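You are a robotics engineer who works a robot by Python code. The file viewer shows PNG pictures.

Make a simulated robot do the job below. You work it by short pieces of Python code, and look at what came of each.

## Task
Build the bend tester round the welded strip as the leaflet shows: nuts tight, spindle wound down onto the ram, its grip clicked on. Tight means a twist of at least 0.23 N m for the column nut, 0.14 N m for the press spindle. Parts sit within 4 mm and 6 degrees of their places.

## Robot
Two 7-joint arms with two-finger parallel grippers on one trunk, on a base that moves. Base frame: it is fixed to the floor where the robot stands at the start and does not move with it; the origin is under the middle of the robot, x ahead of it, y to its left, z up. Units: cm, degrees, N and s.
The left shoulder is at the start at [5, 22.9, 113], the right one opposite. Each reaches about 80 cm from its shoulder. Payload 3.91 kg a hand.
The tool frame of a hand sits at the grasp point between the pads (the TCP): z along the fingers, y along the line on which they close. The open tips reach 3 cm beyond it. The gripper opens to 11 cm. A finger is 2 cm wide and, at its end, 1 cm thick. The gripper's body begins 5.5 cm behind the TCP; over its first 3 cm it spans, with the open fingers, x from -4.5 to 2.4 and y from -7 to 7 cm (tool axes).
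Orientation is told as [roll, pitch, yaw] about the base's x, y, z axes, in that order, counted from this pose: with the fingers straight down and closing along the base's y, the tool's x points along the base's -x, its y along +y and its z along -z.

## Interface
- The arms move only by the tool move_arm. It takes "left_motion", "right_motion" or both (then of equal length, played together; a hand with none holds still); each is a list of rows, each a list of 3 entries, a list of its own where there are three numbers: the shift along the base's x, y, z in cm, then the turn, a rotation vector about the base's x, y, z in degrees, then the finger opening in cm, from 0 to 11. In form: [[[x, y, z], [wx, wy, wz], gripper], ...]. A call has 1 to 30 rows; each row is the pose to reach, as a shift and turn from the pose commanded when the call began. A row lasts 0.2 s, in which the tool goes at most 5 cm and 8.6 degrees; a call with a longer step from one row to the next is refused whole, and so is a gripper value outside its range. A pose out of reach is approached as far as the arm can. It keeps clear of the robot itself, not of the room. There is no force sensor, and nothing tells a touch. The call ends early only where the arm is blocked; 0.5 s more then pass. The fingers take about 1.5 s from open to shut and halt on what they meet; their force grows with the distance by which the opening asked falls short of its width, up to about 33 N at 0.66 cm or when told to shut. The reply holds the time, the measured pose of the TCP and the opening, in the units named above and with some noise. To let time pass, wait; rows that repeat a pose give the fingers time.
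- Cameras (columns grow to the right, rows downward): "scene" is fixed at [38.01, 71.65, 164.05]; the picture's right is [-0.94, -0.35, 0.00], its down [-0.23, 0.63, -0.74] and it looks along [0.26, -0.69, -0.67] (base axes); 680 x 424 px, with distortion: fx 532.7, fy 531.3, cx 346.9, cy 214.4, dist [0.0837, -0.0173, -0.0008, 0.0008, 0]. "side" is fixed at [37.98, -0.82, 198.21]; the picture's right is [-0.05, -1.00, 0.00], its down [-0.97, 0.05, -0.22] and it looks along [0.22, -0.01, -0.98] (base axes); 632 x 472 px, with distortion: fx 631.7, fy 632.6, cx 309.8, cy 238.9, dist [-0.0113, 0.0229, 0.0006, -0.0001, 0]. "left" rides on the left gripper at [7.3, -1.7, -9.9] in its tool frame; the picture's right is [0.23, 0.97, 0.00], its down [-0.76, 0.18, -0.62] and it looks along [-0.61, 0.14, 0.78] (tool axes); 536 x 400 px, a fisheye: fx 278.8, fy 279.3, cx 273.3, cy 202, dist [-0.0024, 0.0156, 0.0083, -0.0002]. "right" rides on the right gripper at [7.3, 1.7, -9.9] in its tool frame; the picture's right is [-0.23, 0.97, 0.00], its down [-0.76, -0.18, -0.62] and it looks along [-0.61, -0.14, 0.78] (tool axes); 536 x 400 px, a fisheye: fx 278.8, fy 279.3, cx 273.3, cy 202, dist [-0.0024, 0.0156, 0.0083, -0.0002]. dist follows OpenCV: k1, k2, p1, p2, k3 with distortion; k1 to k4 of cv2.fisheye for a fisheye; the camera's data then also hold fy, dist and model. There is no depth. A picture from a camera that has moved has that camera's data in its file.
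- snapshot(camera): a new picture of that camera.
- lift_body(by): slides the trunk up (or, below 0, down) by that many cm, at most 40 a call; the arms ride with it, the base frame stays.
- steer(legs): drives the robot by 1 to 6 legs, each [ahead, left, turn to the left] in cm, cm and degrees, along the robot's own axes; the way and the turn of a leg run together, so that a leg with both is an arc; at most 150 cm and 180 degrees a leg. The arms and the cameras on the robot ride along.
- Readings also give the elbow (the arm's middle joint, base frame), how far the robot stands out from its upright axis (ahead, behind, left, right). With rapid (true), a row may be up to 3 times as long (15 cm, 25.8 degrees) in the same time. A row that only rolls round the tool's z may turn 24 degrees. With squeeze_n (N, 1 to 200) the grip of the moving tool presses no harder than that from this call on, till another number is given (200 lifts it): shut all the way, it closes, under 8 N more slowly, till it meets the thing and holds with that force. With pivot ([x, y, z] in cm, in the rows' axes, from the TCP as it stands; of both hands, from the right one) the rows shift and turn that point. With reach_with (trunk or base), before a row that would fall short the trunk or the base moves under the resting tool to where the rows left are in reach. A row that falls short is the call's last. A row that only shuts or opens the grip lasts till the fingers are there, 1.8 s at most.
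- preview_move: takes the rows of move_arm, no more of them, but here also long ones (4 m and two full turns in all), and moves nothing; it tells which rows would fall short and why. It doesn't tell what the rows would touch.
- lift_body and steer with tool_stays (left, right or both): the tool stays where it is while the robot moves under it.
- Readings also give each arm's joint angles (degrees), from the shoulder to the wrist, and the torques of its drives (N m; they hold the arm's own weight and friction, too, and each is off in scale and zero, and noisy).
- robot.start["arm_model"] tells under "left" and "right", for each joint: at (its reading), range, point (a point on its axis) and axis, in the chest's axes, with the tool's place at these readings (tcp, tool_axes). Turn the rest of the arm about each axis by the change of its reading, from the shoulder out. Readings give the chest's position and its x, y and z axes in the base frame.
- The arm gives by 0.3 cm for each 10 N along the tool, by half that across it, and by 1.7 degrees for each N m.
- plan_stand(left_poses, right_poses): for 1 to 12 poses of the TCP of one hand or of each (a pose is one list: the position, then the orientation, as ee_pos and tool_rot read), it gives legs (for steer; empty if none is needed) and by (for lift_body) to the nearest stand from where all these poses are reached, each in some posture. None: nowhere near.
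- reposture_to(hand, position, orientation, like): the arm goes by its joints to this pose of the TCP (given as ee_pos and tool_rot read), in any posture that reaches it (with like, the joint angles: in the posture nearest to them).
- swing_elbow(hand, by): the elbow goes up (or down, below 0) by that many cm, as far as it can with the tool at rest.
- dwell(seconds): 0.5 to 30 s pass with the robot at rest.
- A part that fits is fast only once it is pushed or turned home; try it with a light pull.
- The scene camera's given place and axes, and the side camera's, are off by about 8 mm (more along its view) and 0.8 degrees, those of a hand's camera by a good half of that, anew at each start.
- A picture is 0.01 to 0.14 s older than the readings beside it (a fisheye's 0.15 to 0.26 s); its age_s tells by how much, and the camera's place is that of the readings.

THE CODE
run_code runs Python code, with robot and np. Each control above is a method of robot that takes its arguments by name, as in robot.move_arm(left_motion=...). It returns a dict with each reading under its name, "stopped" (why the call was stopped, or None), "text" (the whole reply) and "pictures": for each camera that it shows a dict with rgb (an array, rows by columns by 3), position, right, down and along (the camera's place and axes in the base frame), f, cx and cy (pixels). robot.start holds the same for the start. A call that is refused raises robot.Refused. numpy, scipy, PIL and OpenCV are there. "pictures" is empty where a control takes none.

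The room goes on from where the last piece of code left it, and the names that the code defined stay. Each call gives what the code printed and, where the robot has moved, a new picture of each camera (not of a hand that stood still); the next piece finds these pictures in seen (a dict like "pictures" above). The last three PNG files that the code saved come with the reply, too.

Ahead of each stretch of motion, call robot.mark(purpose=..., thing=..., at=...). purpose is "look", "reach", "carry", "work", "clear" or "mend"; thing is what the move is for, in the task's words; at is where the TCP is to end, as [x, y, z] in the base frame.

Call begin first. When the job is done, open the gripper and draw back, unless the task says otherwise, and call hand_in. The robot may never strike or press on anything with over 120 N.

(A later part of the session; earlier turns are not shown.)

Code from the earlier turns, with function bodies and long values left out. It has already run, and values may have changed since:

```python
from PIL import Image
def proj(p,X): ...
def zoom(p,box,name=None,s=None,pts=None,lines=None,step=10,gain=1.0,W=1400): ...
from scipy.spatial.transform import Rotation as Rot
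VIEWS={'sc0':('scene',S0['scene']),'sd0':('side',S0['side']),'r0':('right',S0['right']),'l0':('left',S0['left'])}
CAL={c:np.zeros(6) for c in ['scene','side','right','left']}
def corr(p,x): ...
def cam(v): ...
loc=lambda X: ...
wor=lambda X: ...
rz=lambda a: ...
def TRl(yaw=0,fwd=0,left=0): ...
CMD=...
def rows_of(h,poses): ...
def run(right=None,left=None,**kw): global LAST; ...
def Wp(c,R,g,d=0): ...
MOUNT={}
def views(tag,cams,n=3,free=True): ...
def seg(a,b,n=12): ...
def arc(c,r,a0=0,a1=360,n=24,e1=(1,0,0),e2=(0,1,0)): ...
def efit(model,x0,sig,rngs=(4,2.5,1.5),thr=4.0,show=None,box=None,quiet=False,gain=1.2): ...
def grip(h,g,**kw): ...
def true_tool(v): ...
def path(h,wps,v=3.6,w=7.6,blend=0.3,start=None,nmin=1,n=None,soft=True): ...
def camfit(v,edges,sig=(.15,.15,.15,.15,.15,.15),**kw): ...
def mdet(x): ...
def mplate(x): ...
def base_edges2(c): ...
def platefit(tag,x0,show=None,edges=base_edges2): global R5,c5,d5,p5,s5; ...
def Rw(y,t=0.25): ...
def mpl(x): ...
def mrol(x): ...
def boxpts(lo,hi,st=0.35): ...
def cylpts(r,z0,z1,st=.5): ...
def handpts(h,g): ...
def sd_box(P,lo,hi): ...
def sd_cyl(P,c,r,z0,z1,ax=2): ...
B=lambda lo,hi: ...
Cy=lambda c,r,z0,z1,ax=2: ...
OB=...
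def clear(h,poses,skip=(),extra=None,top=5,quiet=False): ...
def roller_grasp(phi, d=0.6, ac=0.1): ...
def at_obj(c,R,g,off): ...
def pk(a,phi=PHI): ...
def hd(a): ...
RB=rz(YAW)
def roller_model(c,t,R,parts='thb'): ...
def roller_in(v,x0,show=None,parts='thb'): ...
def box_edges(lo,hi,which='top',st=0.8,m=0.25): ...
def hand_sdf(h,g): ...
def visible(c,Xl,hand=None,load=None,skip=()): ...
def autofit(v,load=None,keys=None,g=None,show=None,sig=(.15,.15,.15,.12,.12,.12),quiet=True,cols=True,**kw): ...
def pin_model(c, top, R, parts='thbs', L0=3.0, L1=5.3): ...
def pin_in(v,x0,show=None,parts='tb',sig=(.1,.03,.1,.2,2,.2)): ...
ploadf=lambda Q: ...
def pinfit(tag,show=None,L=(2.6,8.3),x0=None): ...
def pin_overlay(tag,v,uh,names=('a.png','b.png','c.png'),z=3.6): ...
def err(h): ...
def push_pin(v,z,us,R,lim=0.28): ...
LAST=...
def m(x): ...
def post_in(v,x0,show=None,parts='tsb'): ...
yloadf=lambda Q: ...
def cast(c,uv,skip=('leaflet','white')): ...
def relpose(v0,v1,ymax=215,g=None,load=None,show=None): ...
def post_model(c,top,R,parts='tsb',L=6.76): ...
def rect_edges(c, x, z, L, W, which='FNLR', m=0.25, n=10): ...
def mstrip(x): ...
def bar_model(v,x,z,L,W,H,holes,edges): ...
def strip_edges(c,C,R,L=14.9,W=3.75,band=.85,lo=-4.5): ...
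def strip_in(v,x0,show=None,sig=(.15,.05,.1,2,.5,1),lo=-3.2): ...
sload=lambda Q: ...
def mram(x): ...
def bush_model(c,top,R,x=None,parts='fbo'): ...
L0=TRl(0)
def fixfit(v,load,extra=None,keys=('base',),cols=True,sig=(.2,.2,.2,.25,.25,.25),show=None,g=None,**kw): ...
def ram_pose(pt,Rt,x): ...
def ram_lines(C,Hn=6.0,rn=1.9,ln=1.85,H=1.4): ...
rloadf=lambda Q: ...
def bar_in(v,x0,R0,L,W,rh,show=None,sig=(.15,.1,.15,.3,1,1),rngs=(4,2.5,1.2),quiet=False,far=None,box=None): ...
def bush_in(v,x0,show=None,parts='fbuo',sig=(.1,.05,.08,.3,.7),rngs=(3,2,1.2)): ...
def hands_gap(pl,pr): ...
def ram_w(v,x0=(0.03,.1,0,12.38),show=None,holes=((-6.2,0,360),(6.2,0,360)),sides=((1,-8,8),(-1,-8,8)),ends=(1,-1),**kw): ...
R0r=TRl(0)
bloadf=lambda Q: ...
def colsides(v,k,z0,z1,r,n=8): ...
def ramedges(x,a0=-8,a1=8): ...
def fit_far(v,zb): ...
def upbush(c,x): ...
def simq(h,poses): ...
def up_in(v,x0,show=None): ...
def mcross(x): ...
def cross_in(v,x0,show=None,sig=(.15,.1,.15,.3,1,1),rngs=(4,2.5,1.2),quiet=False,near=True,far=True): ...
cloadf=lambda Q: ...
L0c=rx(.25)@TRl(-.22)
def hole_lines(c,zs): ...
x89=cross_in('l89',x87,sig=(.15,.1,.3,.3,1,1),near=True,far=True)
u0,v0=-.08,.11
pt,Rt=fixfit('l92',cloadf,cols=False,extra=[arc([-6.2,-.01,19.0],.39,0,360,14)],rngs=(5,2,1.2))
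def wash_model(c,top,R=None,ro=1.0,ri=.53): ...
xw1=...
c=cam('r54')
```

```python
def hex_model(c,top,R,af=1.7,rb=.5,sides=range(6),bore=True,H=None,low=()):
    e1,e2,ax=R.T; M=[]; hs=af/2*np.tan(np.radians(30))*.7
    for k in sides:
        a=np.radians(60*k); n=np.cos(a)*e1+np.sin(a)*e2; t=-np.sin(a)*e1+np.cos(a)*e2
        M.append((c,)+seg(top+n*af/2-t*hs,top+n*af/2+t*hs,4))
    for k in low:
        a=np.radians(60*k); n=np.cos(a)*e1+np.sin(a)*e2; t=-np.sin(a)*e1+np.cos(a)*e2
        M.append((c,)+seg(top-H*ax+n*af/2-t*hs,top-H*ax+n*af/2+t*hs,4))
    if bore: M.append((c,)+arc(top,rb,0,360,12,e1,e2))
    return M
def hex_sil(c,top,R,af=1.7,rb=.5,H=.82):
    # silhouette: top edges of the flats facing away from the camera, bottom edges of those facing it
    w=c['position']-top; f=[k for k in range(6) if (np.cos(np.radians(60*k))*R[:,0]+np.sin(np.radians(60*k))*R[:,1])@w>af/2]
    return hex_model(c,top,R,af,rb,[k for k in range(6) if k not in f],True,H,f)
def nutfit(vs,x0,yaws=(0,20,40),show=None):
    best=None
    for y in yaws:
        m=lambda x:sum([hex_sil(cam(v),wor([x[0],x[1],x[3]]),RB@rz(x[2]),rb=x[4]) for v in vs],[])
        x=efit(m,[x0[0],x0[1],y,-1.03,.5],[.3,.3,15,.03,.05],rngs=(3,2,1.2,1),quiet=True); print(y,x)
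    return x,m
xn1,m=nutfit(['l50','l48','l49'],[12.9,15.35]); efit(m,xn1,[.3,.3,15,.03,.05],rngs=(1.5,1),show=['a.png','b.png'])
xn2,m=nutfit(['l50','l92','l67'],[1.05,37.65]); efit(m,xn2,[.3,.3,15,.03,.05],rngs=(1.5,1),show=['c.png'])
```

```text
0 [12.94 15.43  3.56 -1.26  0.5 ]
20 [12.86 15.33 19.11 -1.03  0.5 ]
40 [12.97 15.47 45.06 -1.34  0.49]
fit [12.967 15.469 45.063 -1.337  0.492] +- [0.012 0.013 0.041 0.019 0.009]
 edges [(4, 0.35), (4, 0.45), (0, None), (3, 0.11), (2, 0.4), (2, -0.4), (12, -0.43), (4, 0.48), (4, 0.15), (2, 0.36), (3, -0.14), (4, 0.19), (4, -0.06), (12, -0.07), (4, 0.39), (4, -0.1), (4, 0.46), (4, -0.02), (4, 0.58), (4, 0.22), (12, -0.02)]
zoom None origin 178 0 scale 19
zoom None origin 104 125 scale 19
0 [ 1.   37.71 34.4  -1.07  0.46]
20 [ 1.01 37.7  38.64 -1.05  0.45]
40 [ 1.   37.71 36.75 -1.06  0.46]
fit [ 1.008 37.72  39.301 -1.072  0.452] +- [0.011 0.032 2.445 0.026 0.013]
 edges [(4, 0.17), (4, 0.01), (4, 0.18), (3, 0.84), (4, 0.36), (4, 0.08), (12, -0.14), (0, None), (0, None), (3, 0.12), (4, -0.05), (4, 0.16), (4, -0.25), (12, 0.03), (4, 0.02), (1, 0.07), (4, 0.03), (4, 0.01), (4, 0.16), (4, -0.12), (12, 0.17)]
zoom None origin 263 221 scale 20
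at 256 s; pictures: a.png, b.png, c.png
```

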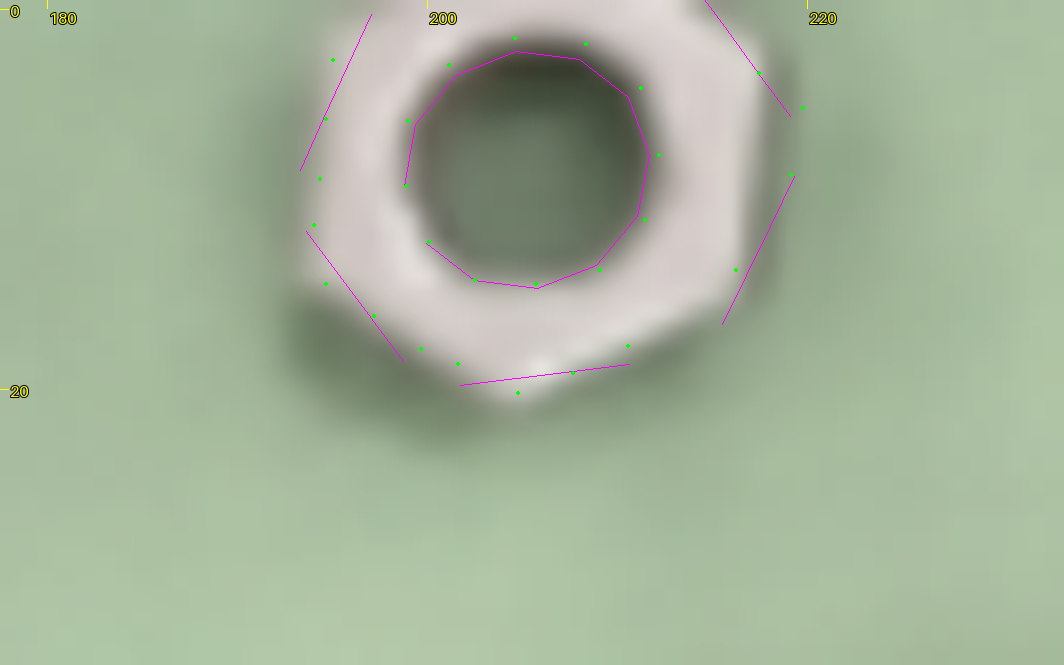

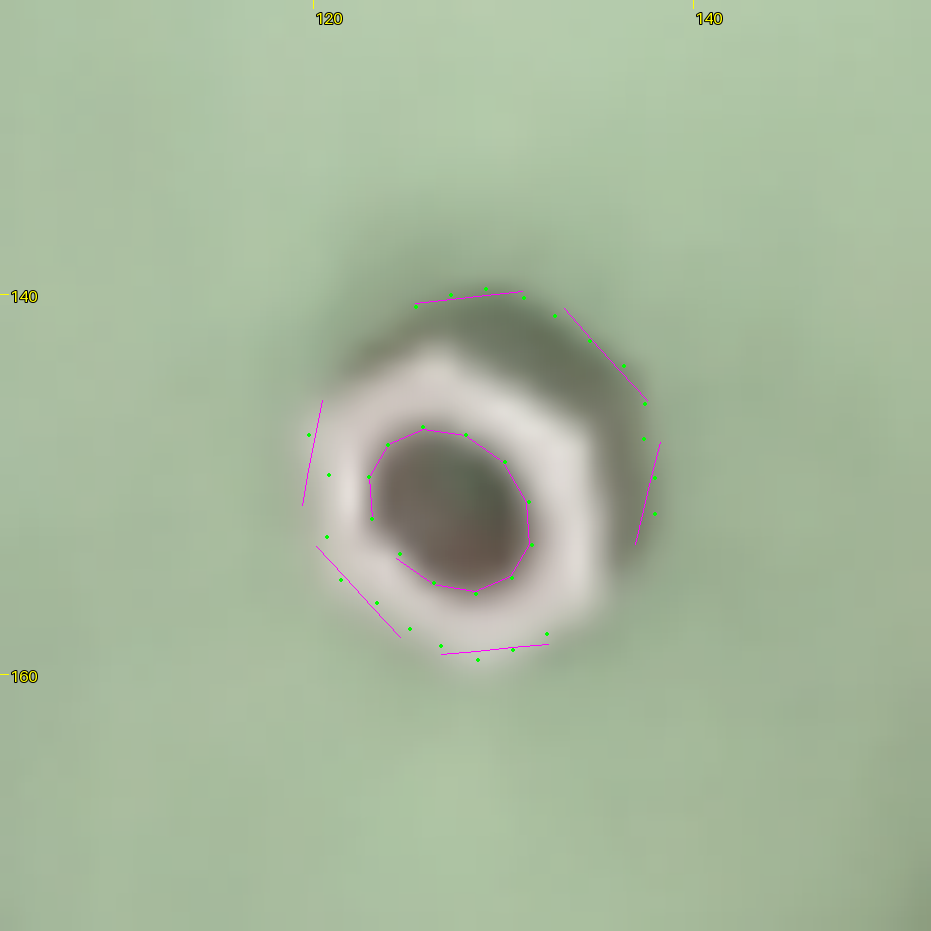

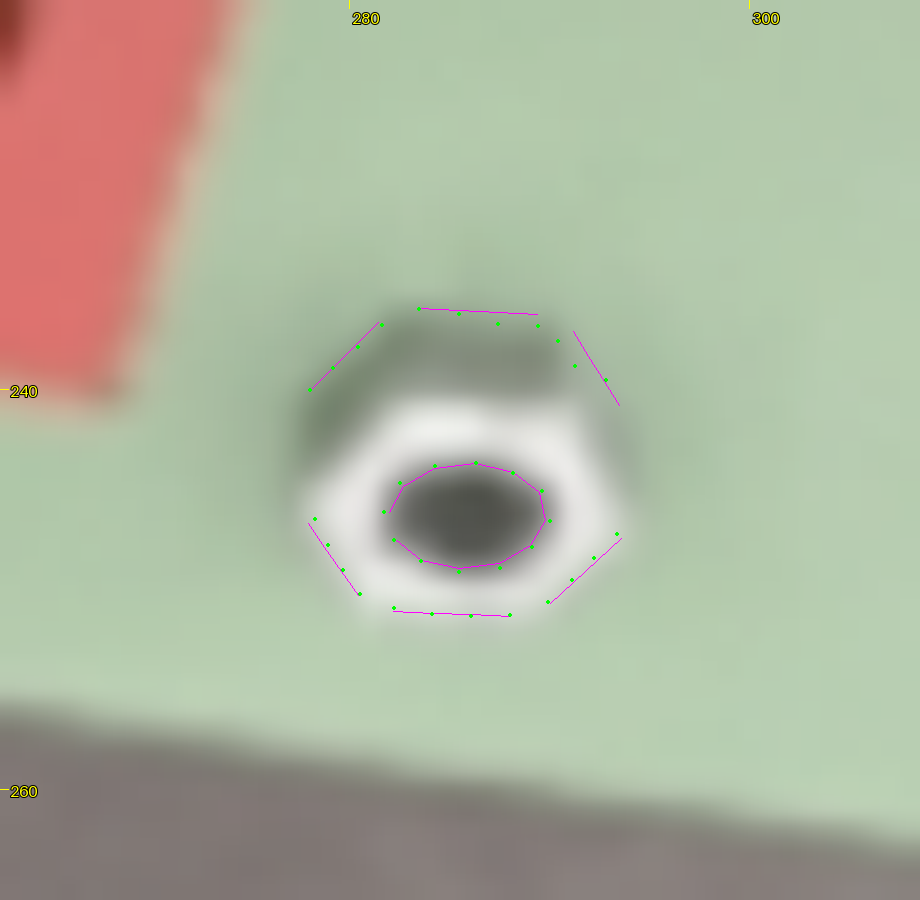

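```python
robot.mark(purpose='clear',thing='blue crosshead',at=list(wor([0,0,23])))
run(left=[Wp([u0,v0,18.6],L0c,0),Wp([u0,v0,18.6],L0c,5.4),Wp([u0,v0,18.6],L0c,5.4)])
LN=TRl(95)
pl=path('left',[Wp([u0,v0,23.6],L0,5.4),Wp([7,12,22],TRl(55),4),Wp([12.8,15.45,12],LN,3.4),Wp([12.84,15.47,5.5],LN,3.4)],blend=.45,v=3.2)
cl=clear('left',pl); assert cl[0][1][0]>0.4
pr=path('right',[Wp([12.88,-22.83,2.13],R0r,3.0)],v=1.3)
print(robot.preview_move(left_motion=rows_of('left',pl))['text'])
robot.mark(purpose='reach',thing='washer (first)',at=list(wor([12.83,-22.93,2.08])))
run(left=pl,right=pr)
views('93',['right','left','side','scene'])
c=cam('r93'); x=efit(lambda x:wash_model(c,wor(x[:3])),xw1[:3],[.3,.3,.05],rngs=(4,2,1.2),show=['a.png']); print('tool',loc(true_tool('r93')[0]))
Image.fromarray(VIEWS['l93'][1]['rgb']).resize((1072,800),Image.BICUBIC).save('b.png')
zoom(cam('sc93'),(280,135,380,235),'c.png',s=10,gain=1.2)
```

```text
left loc [ 0.13 -0.07 18.42] err [ 0.21 -0.18 -0.18] rot err [-0.15 -0.2  -0.02] grip 5.4 q [105.4, 13.5, -98.2, 87.4, -75.0, 86.3, -107.9] tau [12.29, 0.18, 5.97, -1.35, 0.16, -0.04, -0.03] t 256.9
clearance ['finger-cross 0.53 @0', 'finger-stand 1.90 @19', 'finger-studF 2.10 @4', 'finger-leaflet 3.20 @19', 'finger-table 4.42 @19']
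every row is in reach
right loc [ 12.79 -22.88   2.16] err [-0.09 -0.05  0.03] rot err [ 0.2  -0.   -0.24] grip 2.95 q [80.0, 30.7, -91.1, 62.7, -94.8, 80.4, -147.1] tau [15.88, 0.24, 3.94, 0.57, 0.11, -0.01, -0.05] t 261.1
left loc [12.9  15.45  5.43] err [ 0.06 -0.02 -0.07] rot err [ 0.22 -0.18  0.26] grip 3.4 q [94.3, 20.7, -112.6, 62.2, -76.4, 73.4, -46.2] tau [14.62, -0.85, 4.83, -0.86, 0.04, -0.16, 0.02] t 261.1
fit [ 12.832 -22.889  -0.108] +- [0.045 0.011 0.074]
 edges [(18, -0.19), (12, 0.25)]
zoom None origin 244 139 scale 14
tool [ 12.79 -22.89   2.13]
zoom c.png origin 280 135 scale 10
at 261 s; pictures: scene, right, left, side, a.png, b.png, c.png
```

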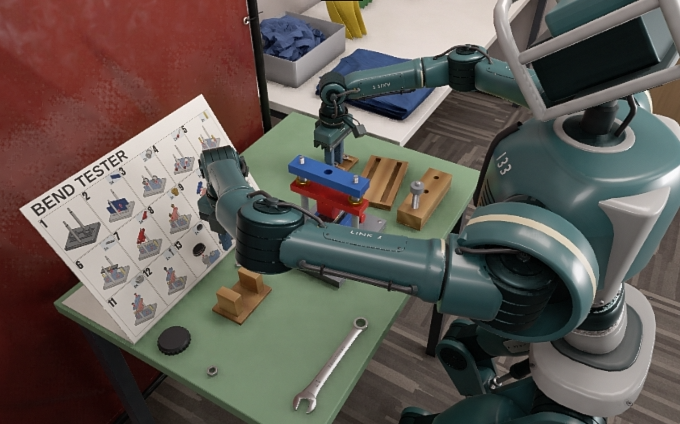

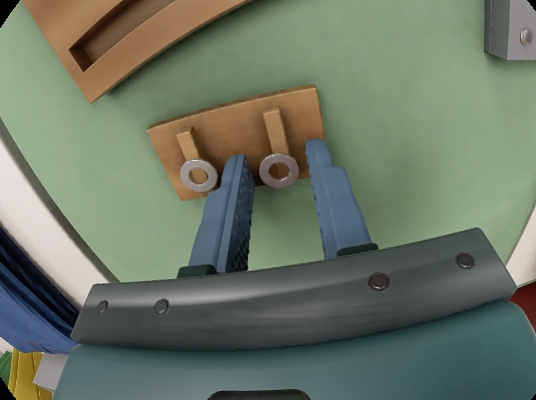

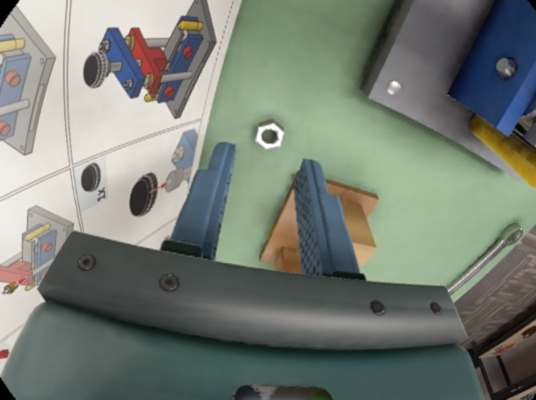

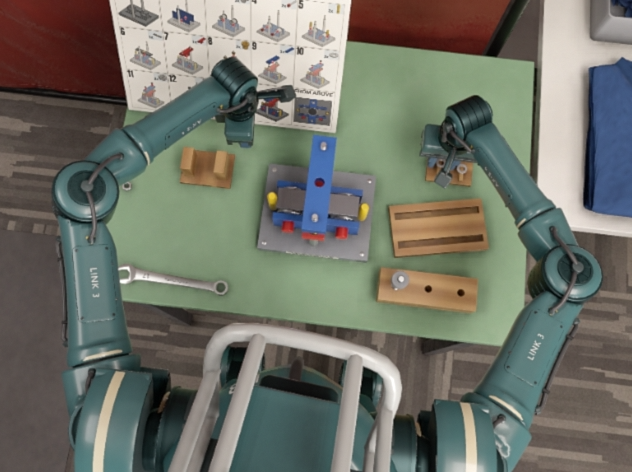

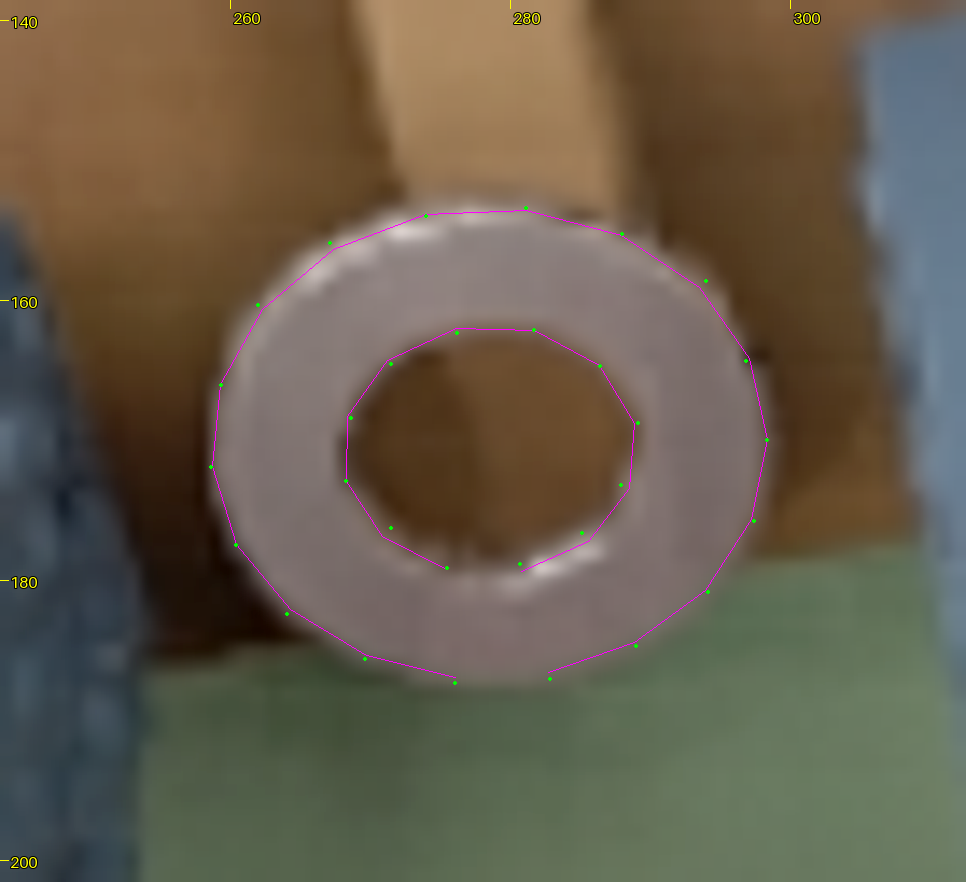

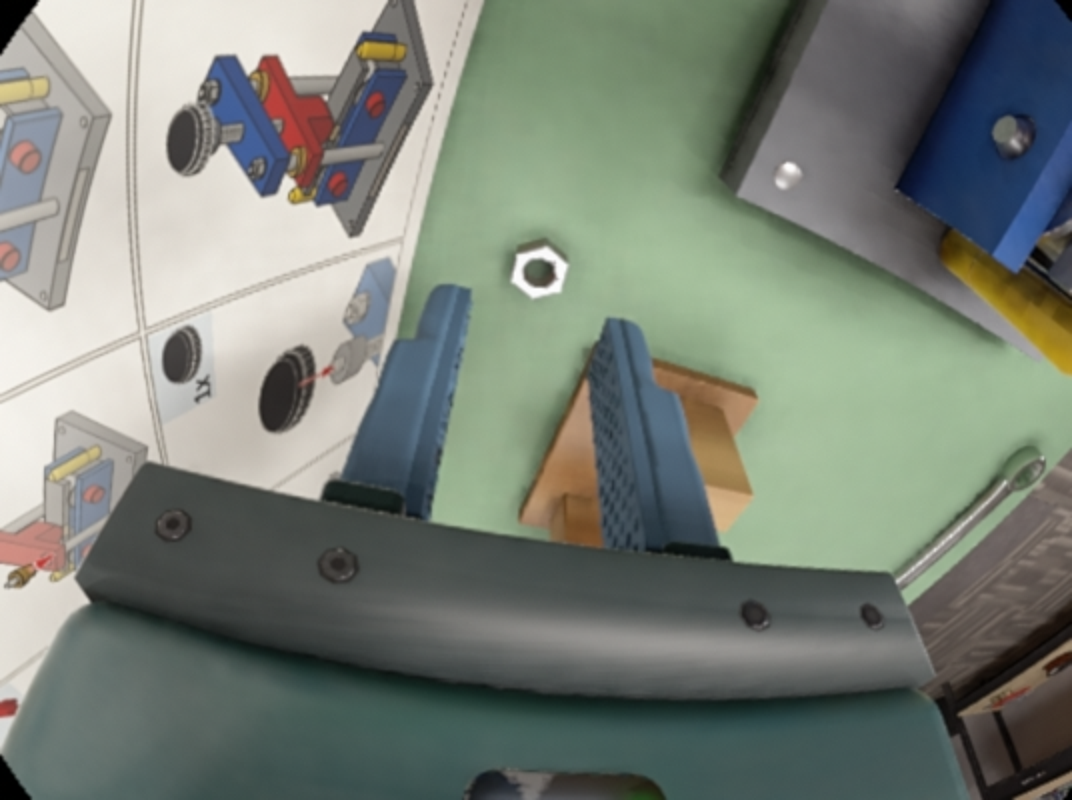

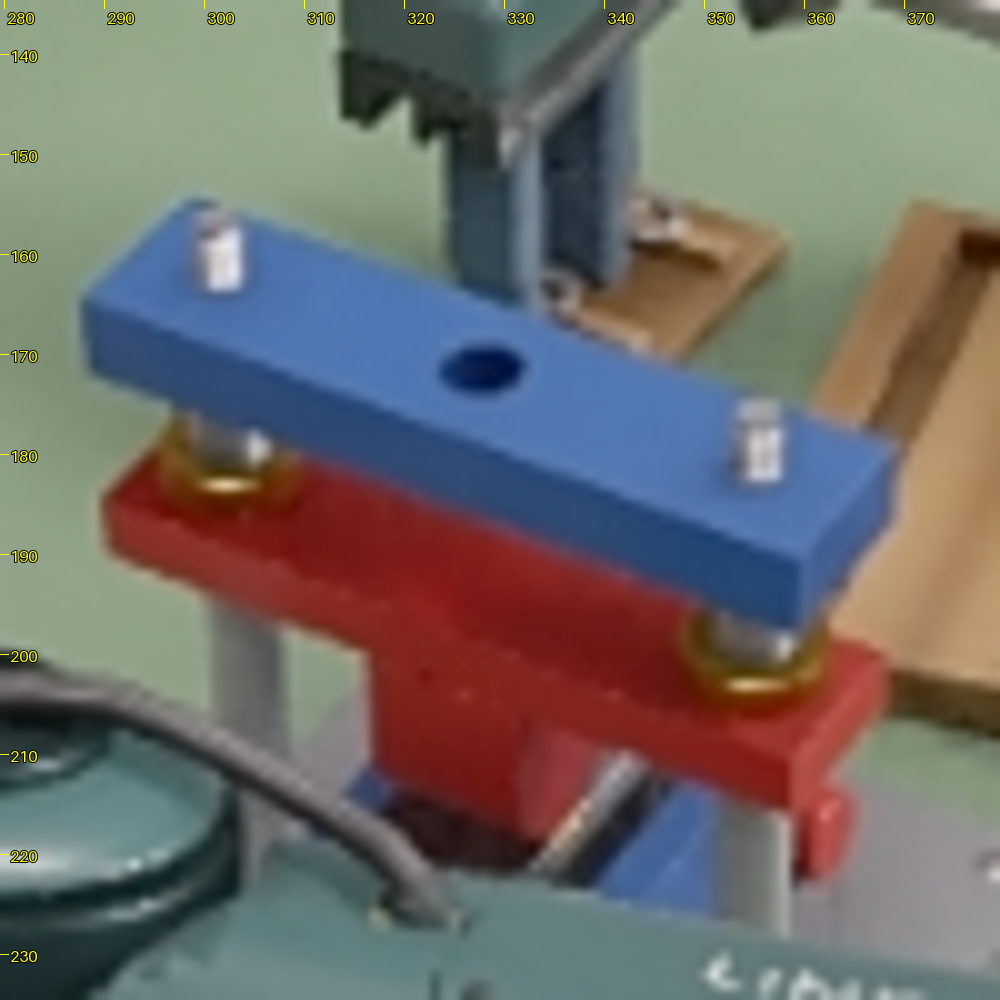

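```python
grip('right',0,squeeze_n=18)
views('94',['right'])
def wash_in(v,x0,show=None,sig=(.1,.05,.06,1,3),rngs=(3,2,1.2)):
    h=VIEWS[v][0]; c=dict(corr(MOUNT[h],CAL[h]),rgb=VIEWS[v][1]['rgb'])
    def m(x):
        R=Rot.from_rotvec(np.radians([x[3],x[4],0])).as_matrix()
        return [(c,)+arc(x[:3],1.0,120,240,10,R[:,0],R[:,1]),(c,)+arc(x[:3]+R[:,2]*.2,1.0,-45,45,8,R[:,0],R[:,1]),(c,)+arc(x[:3],.525,-80,80,8,R[:,0],R[:,1]),(c,)+arc(x[:3]+R[:,2]*.2,.525,110,250,6,R[:,0],R[:,1])]
    return efit(m,x0,sig,show=show,rngs=rngs)
xw=wash_in('r94',[-.04,0,2.3,0,0],show=['a.png'])
offW=xw[:3].copy(); wload=cylpts(1.0,0,.2)+offW
if 1.7<LAST['right_grip_width']<2.1:
    pr=path('right',[at_obj([12.6,-22.3,10],R0r,0,offW),at_obj([7,-5,22.5],R0r,0,offW),at_obj([6.27,-.3,22.3],R0r,0,offW),at_obj([6.27,.1,20.0],R0r,0,offW)],blend=.45,v=3.0)
    cl=clear('right',pr,extra=wload,skip=('wrack','table')); hands_gap([CMD['left']],pr); print(robot.preview_move(right_motion=rows_of('right',pr))['text'])
    robot.mark(purpose='carry',thing='washer (first)',at=list(wor([6.2,0,20.6])))
    run(right=pr)
    views('95',['right'])
    xw95=wash_in('r95',xw,show=['b.png'])
    Image.fromarray(VIEWS['r95'][1]['rgb']).resize((1072,800),Image.BICUBIC).save('c.png')
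```

```text
right loc [ 12.79 -22.88   2.16] err [-0.09 -0.05  0.03] rot err [ 0.2  -0.   -0.24] grip 1.9 q [80.0, 30.7, -91.1, 62.7, -94.8, 80.4, -147.1] tau [15.91, 0.2, 3.89, 0.53, 0.1, -0.03, -0.08] t 262.1
fit [-0.142 -0.041  2.306 -0.389  1.601] +- [0.034 0.013 0.056 0.975 1.283]
 edges [(10, -0.2), (8, -0.24), (8, 0.85), (6, 0.65)]
zoom None origin 246 138 scale 14
clearance ['finger-studF 0.43 @16', 'load-studF 1.07 @16', 'finger-cross 1.83 @16', 'load-cross 2.40 @16', 'finger-colF 3.83 @16']
hands gap [22.6 22.3 22.1 21.4 20.2 18.6 16.9 15.7 15.  14.1 11.9  9.7  7.2  6.2  5.9  5.9  5.9]
every row is in reach
right loc [ 5.88 -0.07 22.24] err [-0.25 -0.21 -0.07] rot err [ 0.2  -0.1  -0.24] grip 1.89 q [99.0, 7.2, -84.8, 67.9, -84.1, 99.0, -118.1] tau [15.24, 0.26, 4.02, -0.27, 0.06, -0.06, -0.1] t 265.8
fit [-0.129 -0.023  2.345 -0.119 -1.111] +- [0.041 0.014 0.067 0.951 1.224]
 edges [(10, -0.15), (8, -0.58), (8, 0.38), (6, 0.83)]
zoom None origin 247 137 scale 14
at 266 s; pictures: scene, right, side, a.png, b.png, c.png
```

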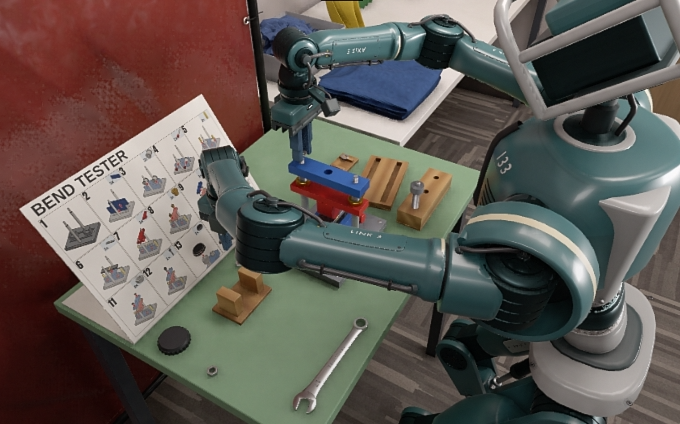

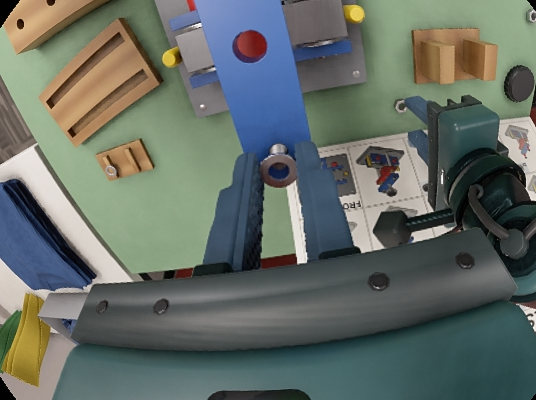

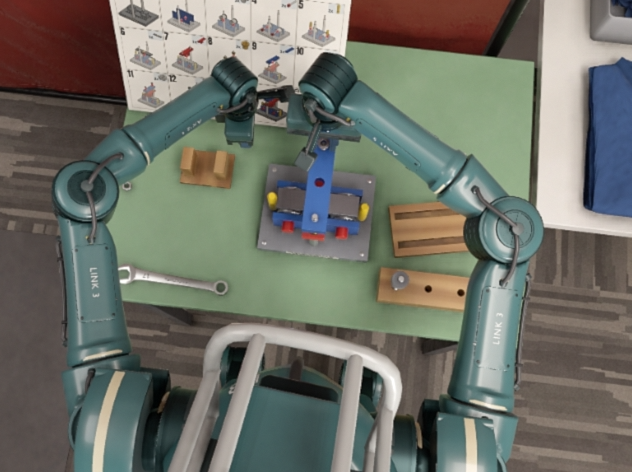

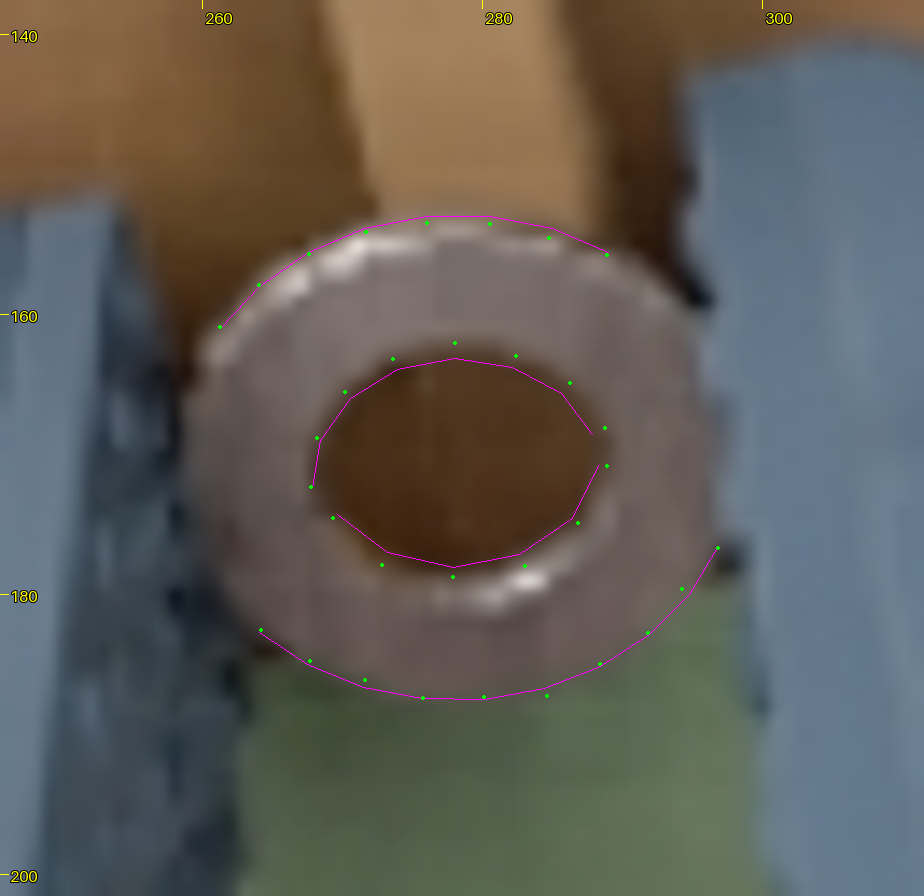

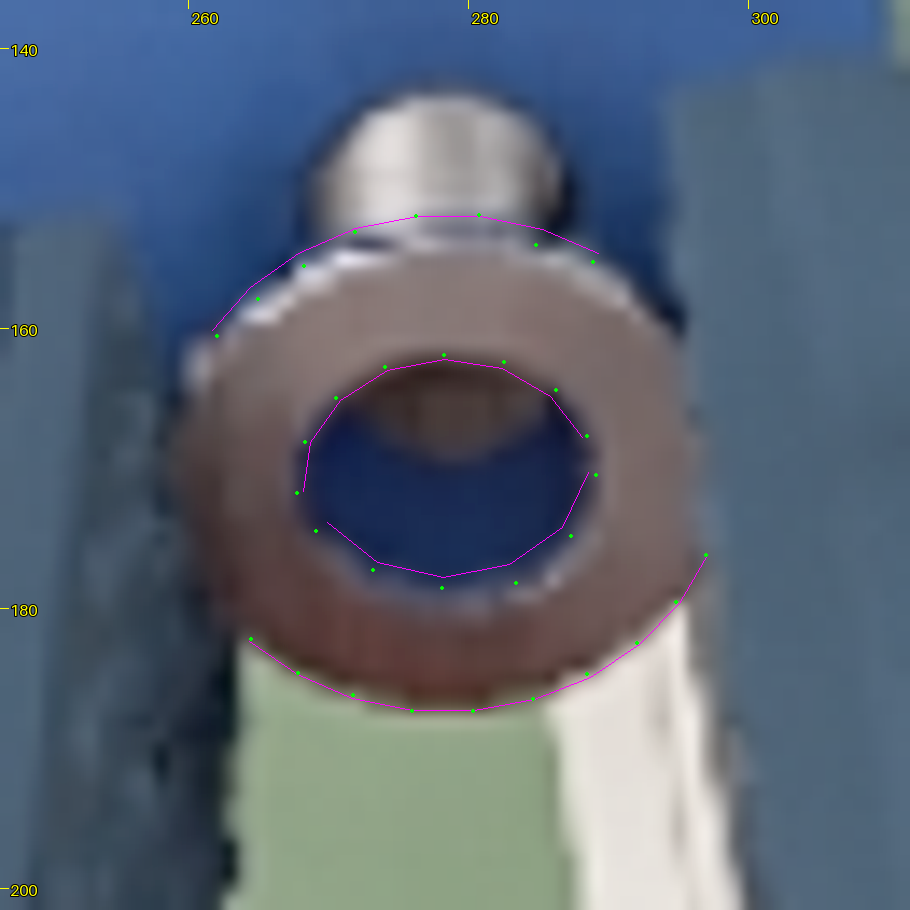

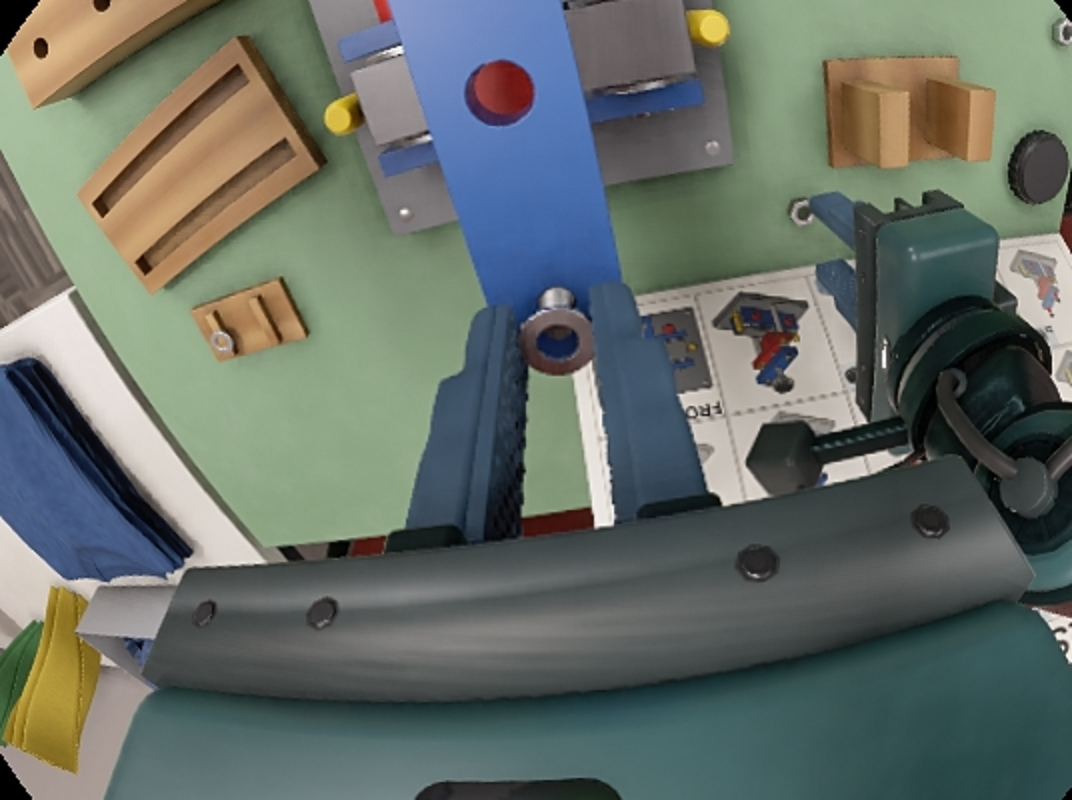

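```python
def wash_in(v,x0,show=None,sig=(.1,.05,.04,.5,1.5),rngs=(3,2,1.2),t=.14):
    h=VIEWS[v][0]; c=dict(corr(MOUNT[h],CAL[h]),rgb=VIEWS[v][1]['rgb'])
    def m(x):
        R=Rot.from_rotvec(np.radians([x[3],x[4],0])).as_matrix()
        return [(c,)+arc(x[:3],1.0,120,240,10,R[:,0],R[:,1]),(c,)+arc(x[:3]+R[:,2]*t,1.0,-45,45,8,R[:,0],R[:,1]),(c,)+arc(x[:3],.55,-80,80,8,R[:,0],R[:,1]),(c,)+arc(x[:3]+R[:,2]*t,.55,110,250,6,R[:,0],R[:,1])]
    return efit(m,x0,sig,show=show,rngs=rngs)
xw95=wash_in('r95',[-.1,-.02,2.28,0,0]); xw94=wash_in('r94',[-.1,-.02,2.28,0,0]); offW=xw95[:3].copy()
CRX=[0.0,0.0,0.0,17.58]
def crossedges(x,a0,a1,hole=True):
    R=rz(x[2]); P=lambda a,b:np.array([x[0],x[1],x[3]])+R@np.array([a,b,0])
    return [seg(P(a0,s*2.0),P(a1,s*2.0),12) for s in(-1,1)]+([arc(P(0,0),.85,0,360,16)] if hole else [])
wloadf=lambda Q:sd_cyl(Q,offW[:2],1.02,offW[2],offW[2]+.2)
pt,Rt=fixfit('r95',wloadf,cols=False,extra=crossedges(CRX,-1.5,5)+[arc([6.21,-.01,17.6],.5,120,240,8),arc([6.21,-.01,19.0],.39,-50,50,6)],rngs=(5,3,1.5),show=['a.png'])
print('washer',loc(pt+Rt@offW))
c=cam('r95'); zoom(c,(255,135,302,192),'b.png',s=18,lines=[proj(c,wor(arc([6.21,-.01,z],r)[0])) for z,r in((19,.39),(17.6,.5))],gain=1.3)
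```

```text
fit [-0.104 -0.016  2.298  0.026  0.462] +- [0.026 0.009 0.041 0.469 0.843]
 edges [(10, -0.1), (8, -0.25), (8, 0.04), (6, -0.01)]
fit [-0.114 -0.031  2.292 -0.029  1.314] +- [0.024 0.009 0.039 0.471 0.837]
 edges [(10, -0.02), (8, -0.06), (8, 0.04), (6, -0.13)]
fit [ 0.059  0.015 -0.105 -0.099 -0.139  0.16 ] +- [0.012 0.018 0.02  0.052 0.056 0.06 ]
 edges [(16, -0.07), (9, 0.16), (15, 0.01), (12, 0.09), (12, -0.28), (16, -0.18), (8, 0.15), (6, 0.08)]
zoom None origin 142 0 scale 4
r95 tool loc [ 5.93  0.05 22.36] vs cmd [-0.2  -0.09  0.06] rot [ 0.13 -0.2  -0.47]
washer [ 6.04  0.03 20.07]
zoom b.png origin 255 135 scale 18
at 266 s; pictures: a.png, b.png
```

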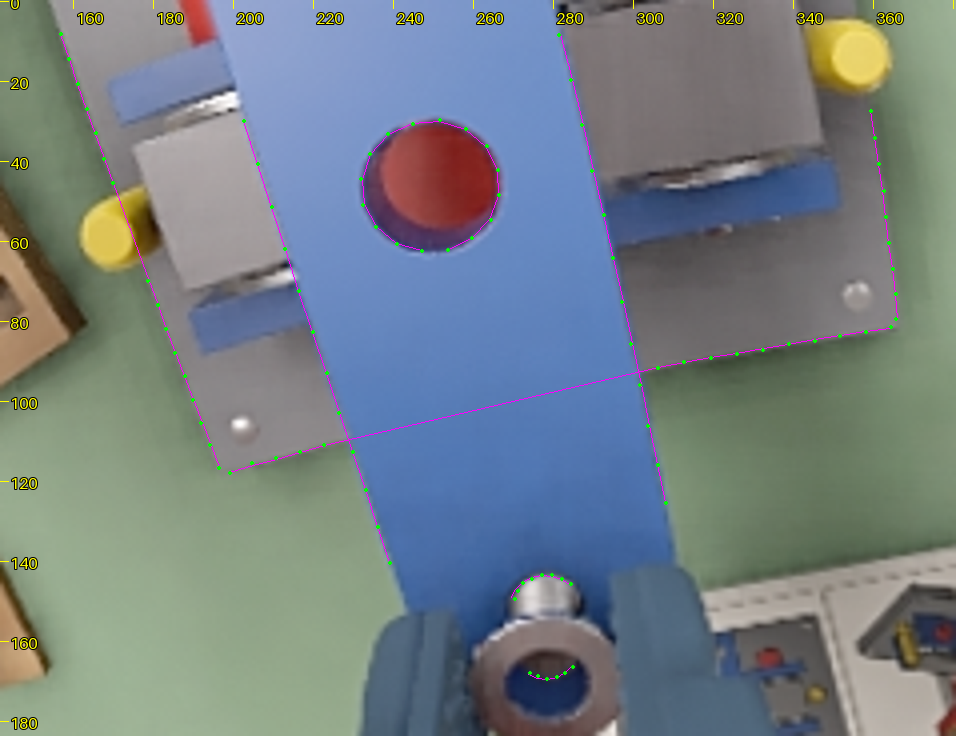

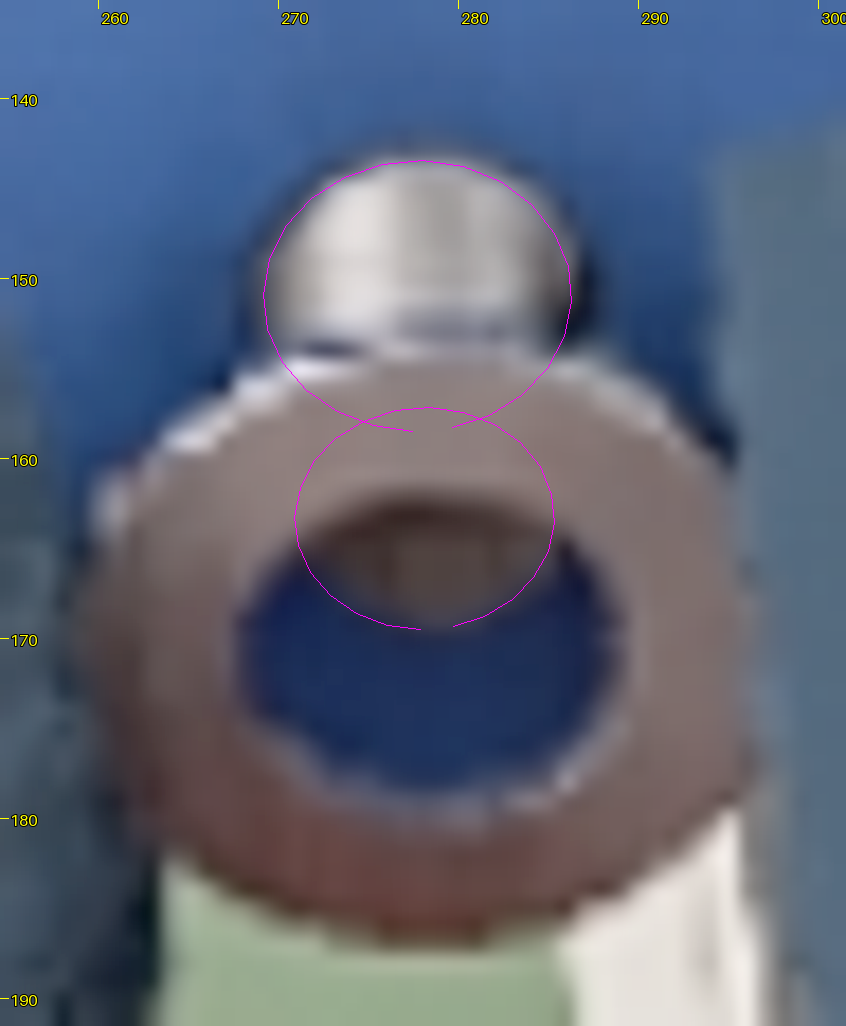

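```python
cB=loc(CMD['right'][0]); print(cB)
run(right=path('right',[Wp([cB[0]+.15,cB[1]-.03,21.55],R0r,0)],n=4))
views('96',['right'],free=False)
pt,Rt=fixfit('r96',wloadf,cols=False,extra=crossedges(CRX,-1.0,5)+[arc([6.21,-.01,17.6],.5,140,220,6),arc([6.21,-.01,19.0],.39,-90,90,8)],rngs=(5,3,1.5))
w=loc(pt+Rt@offW); print('washer',w)
c=cam('r96'); zoom(c,(255,135,302,192),'b.png',s=18,lines=[proj(c,wor(arc([6.21,-.01,z],r)[0])) for z,r in((19,.39),(17.6,.5))],gain=1.3)
```

```text
[ 6.13  0.14 22.31]
right loc [ 6.2   0.08 21.45] err [-0.08 -0.03 -0.1 ] rot err [ 0.2  -0.1  -0.24] grip 1.89 q [98.3, 7.2, -85.2, 67.8, -84.6, 98.4, -118.3] tau [16.12, -0.07, 4.34, -0.36, 0.23, 0.03, -0.05] t 267.0
fit [-0.01   0.045 -0.134 -0.07  -0.207  0.181] +- [0.013 0.019 0.02  0.059 0.062 0.06 ]
 edges [(16, -0.18), (9, 0.21), (15, 0.06), (12, 0.07), (12, -0.19), (16, -0.22), (6, 0.02), (8, 0.15)]
r96 tool loc [ 6.13  0.01 21.59] vs cmd [-0.15 -0.1   0.04] rot [ 0.09 -0.14 -0.56]
washer [ 6.24 -0.   19.29]
zoom b.png origin 255 135 scale 18
at 267 s; pictures: scene, right, side, b.png
```

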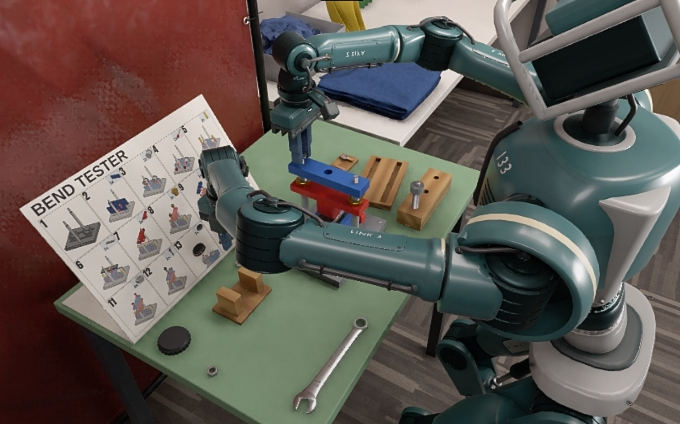

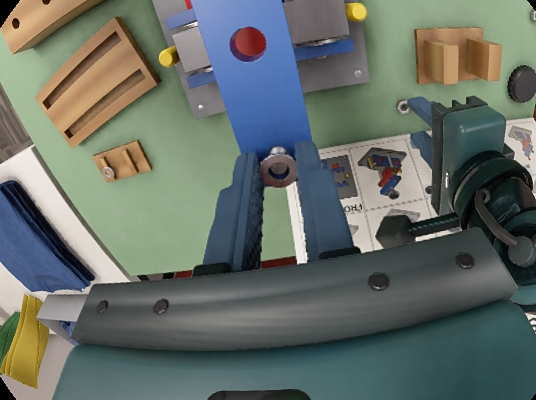

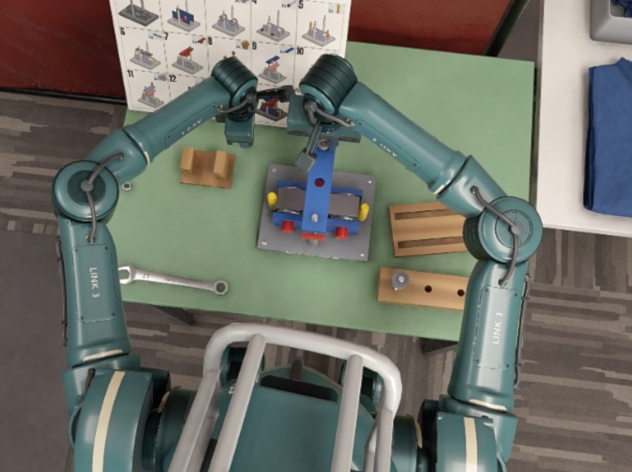

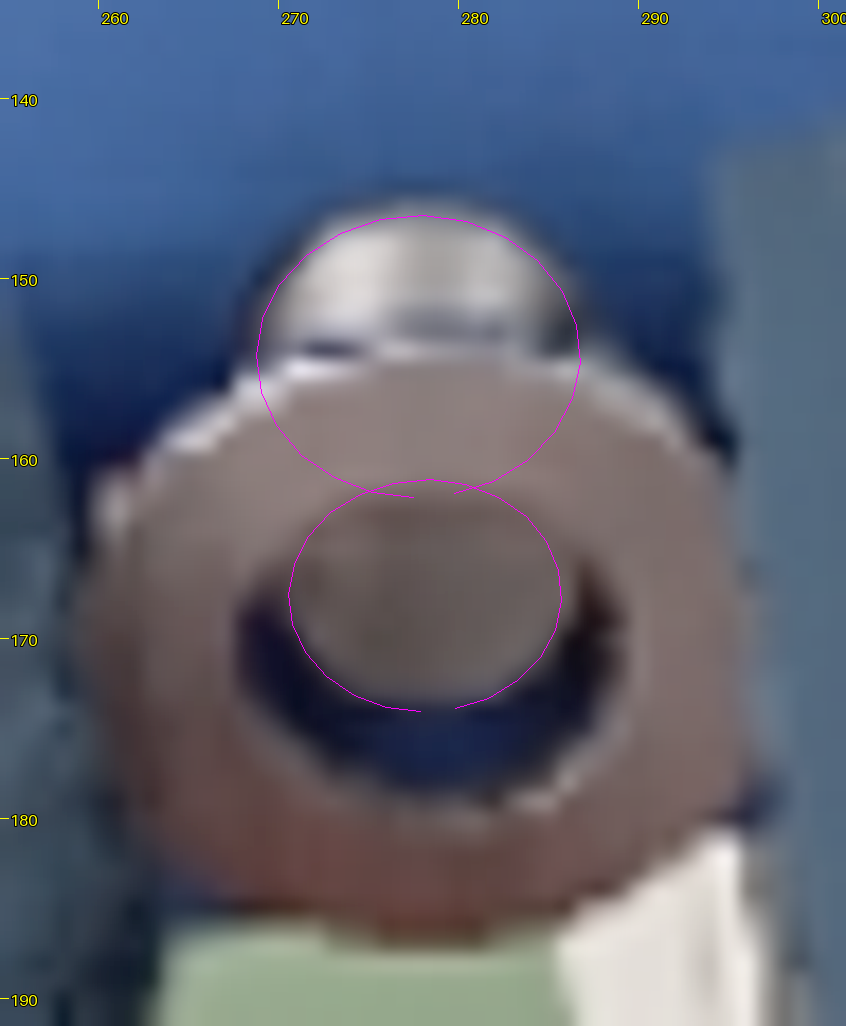

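```python
u0,v0=cB[0]+.13,cB[1]-.03
run(right=path('right',[Wp([u0,v0,20.62],R0r,0)],v=.4))
views('97',['right'],free=False)
xw97=wash_in('r97',xw95,sig=(.1,.05,.1,.5,5))
a=zoom(cam('r97'),(250,135,308,200),s=12,gain=1.3)
if err('right')[2]<.25 and abs(xw97[4])<6:
    robot.mark(purpose='clear',thing='washer (first)',at=list(wor([6.2,0,24])))
    run(right=[Wp([u0,v0,20.62],R0r,3.0)]*2)
views('98',['right'],free=False)
b=zoom(cam('r98'),(250,135,308,200),s=12,gain=1.3)
Image.fromarray(np.hstack([np.array(a),np.array(b)])).save('a.png')
```

```text
right loc [ 6.21  0.03 20.77] err [-0.04 -0.08  0.15] rot err [ 0.2  -0.1  -0.24] grip 1.89 q [97.5, 7.5, -85.6, 68.3, -85.1, 97.6, -118.1] tau [15.64, 0.39, 4.15, -0.05, 0.1, -0.02, -0.05] t 268.5
fit [-0.134 -0.022  2.32   0.089  1.777] +- [0.048 0.014 0.079 0.478 1.087]
 edges [(10, -0.04), (8, 0.05), (8, -0.43), (4, -0.02)]
zoom None origin 250 135 scale 12
right loc [ 6.21  0.06 20.75] err [-0.05 -0.05  0.13] rot err [ 0.2  -0.1  -0.24] grip 2.94 q [97.5, 7.4, -85.6, 68.3, -85.1, 97.6, -118.1] tau [14.69, 0.03, 3.48, -0.22, 0.05, 0.1, -0.09] t 269.3
zoom None origin 250 135 scale 12
at 269 s; pictures: scene, right, side, a.png
```

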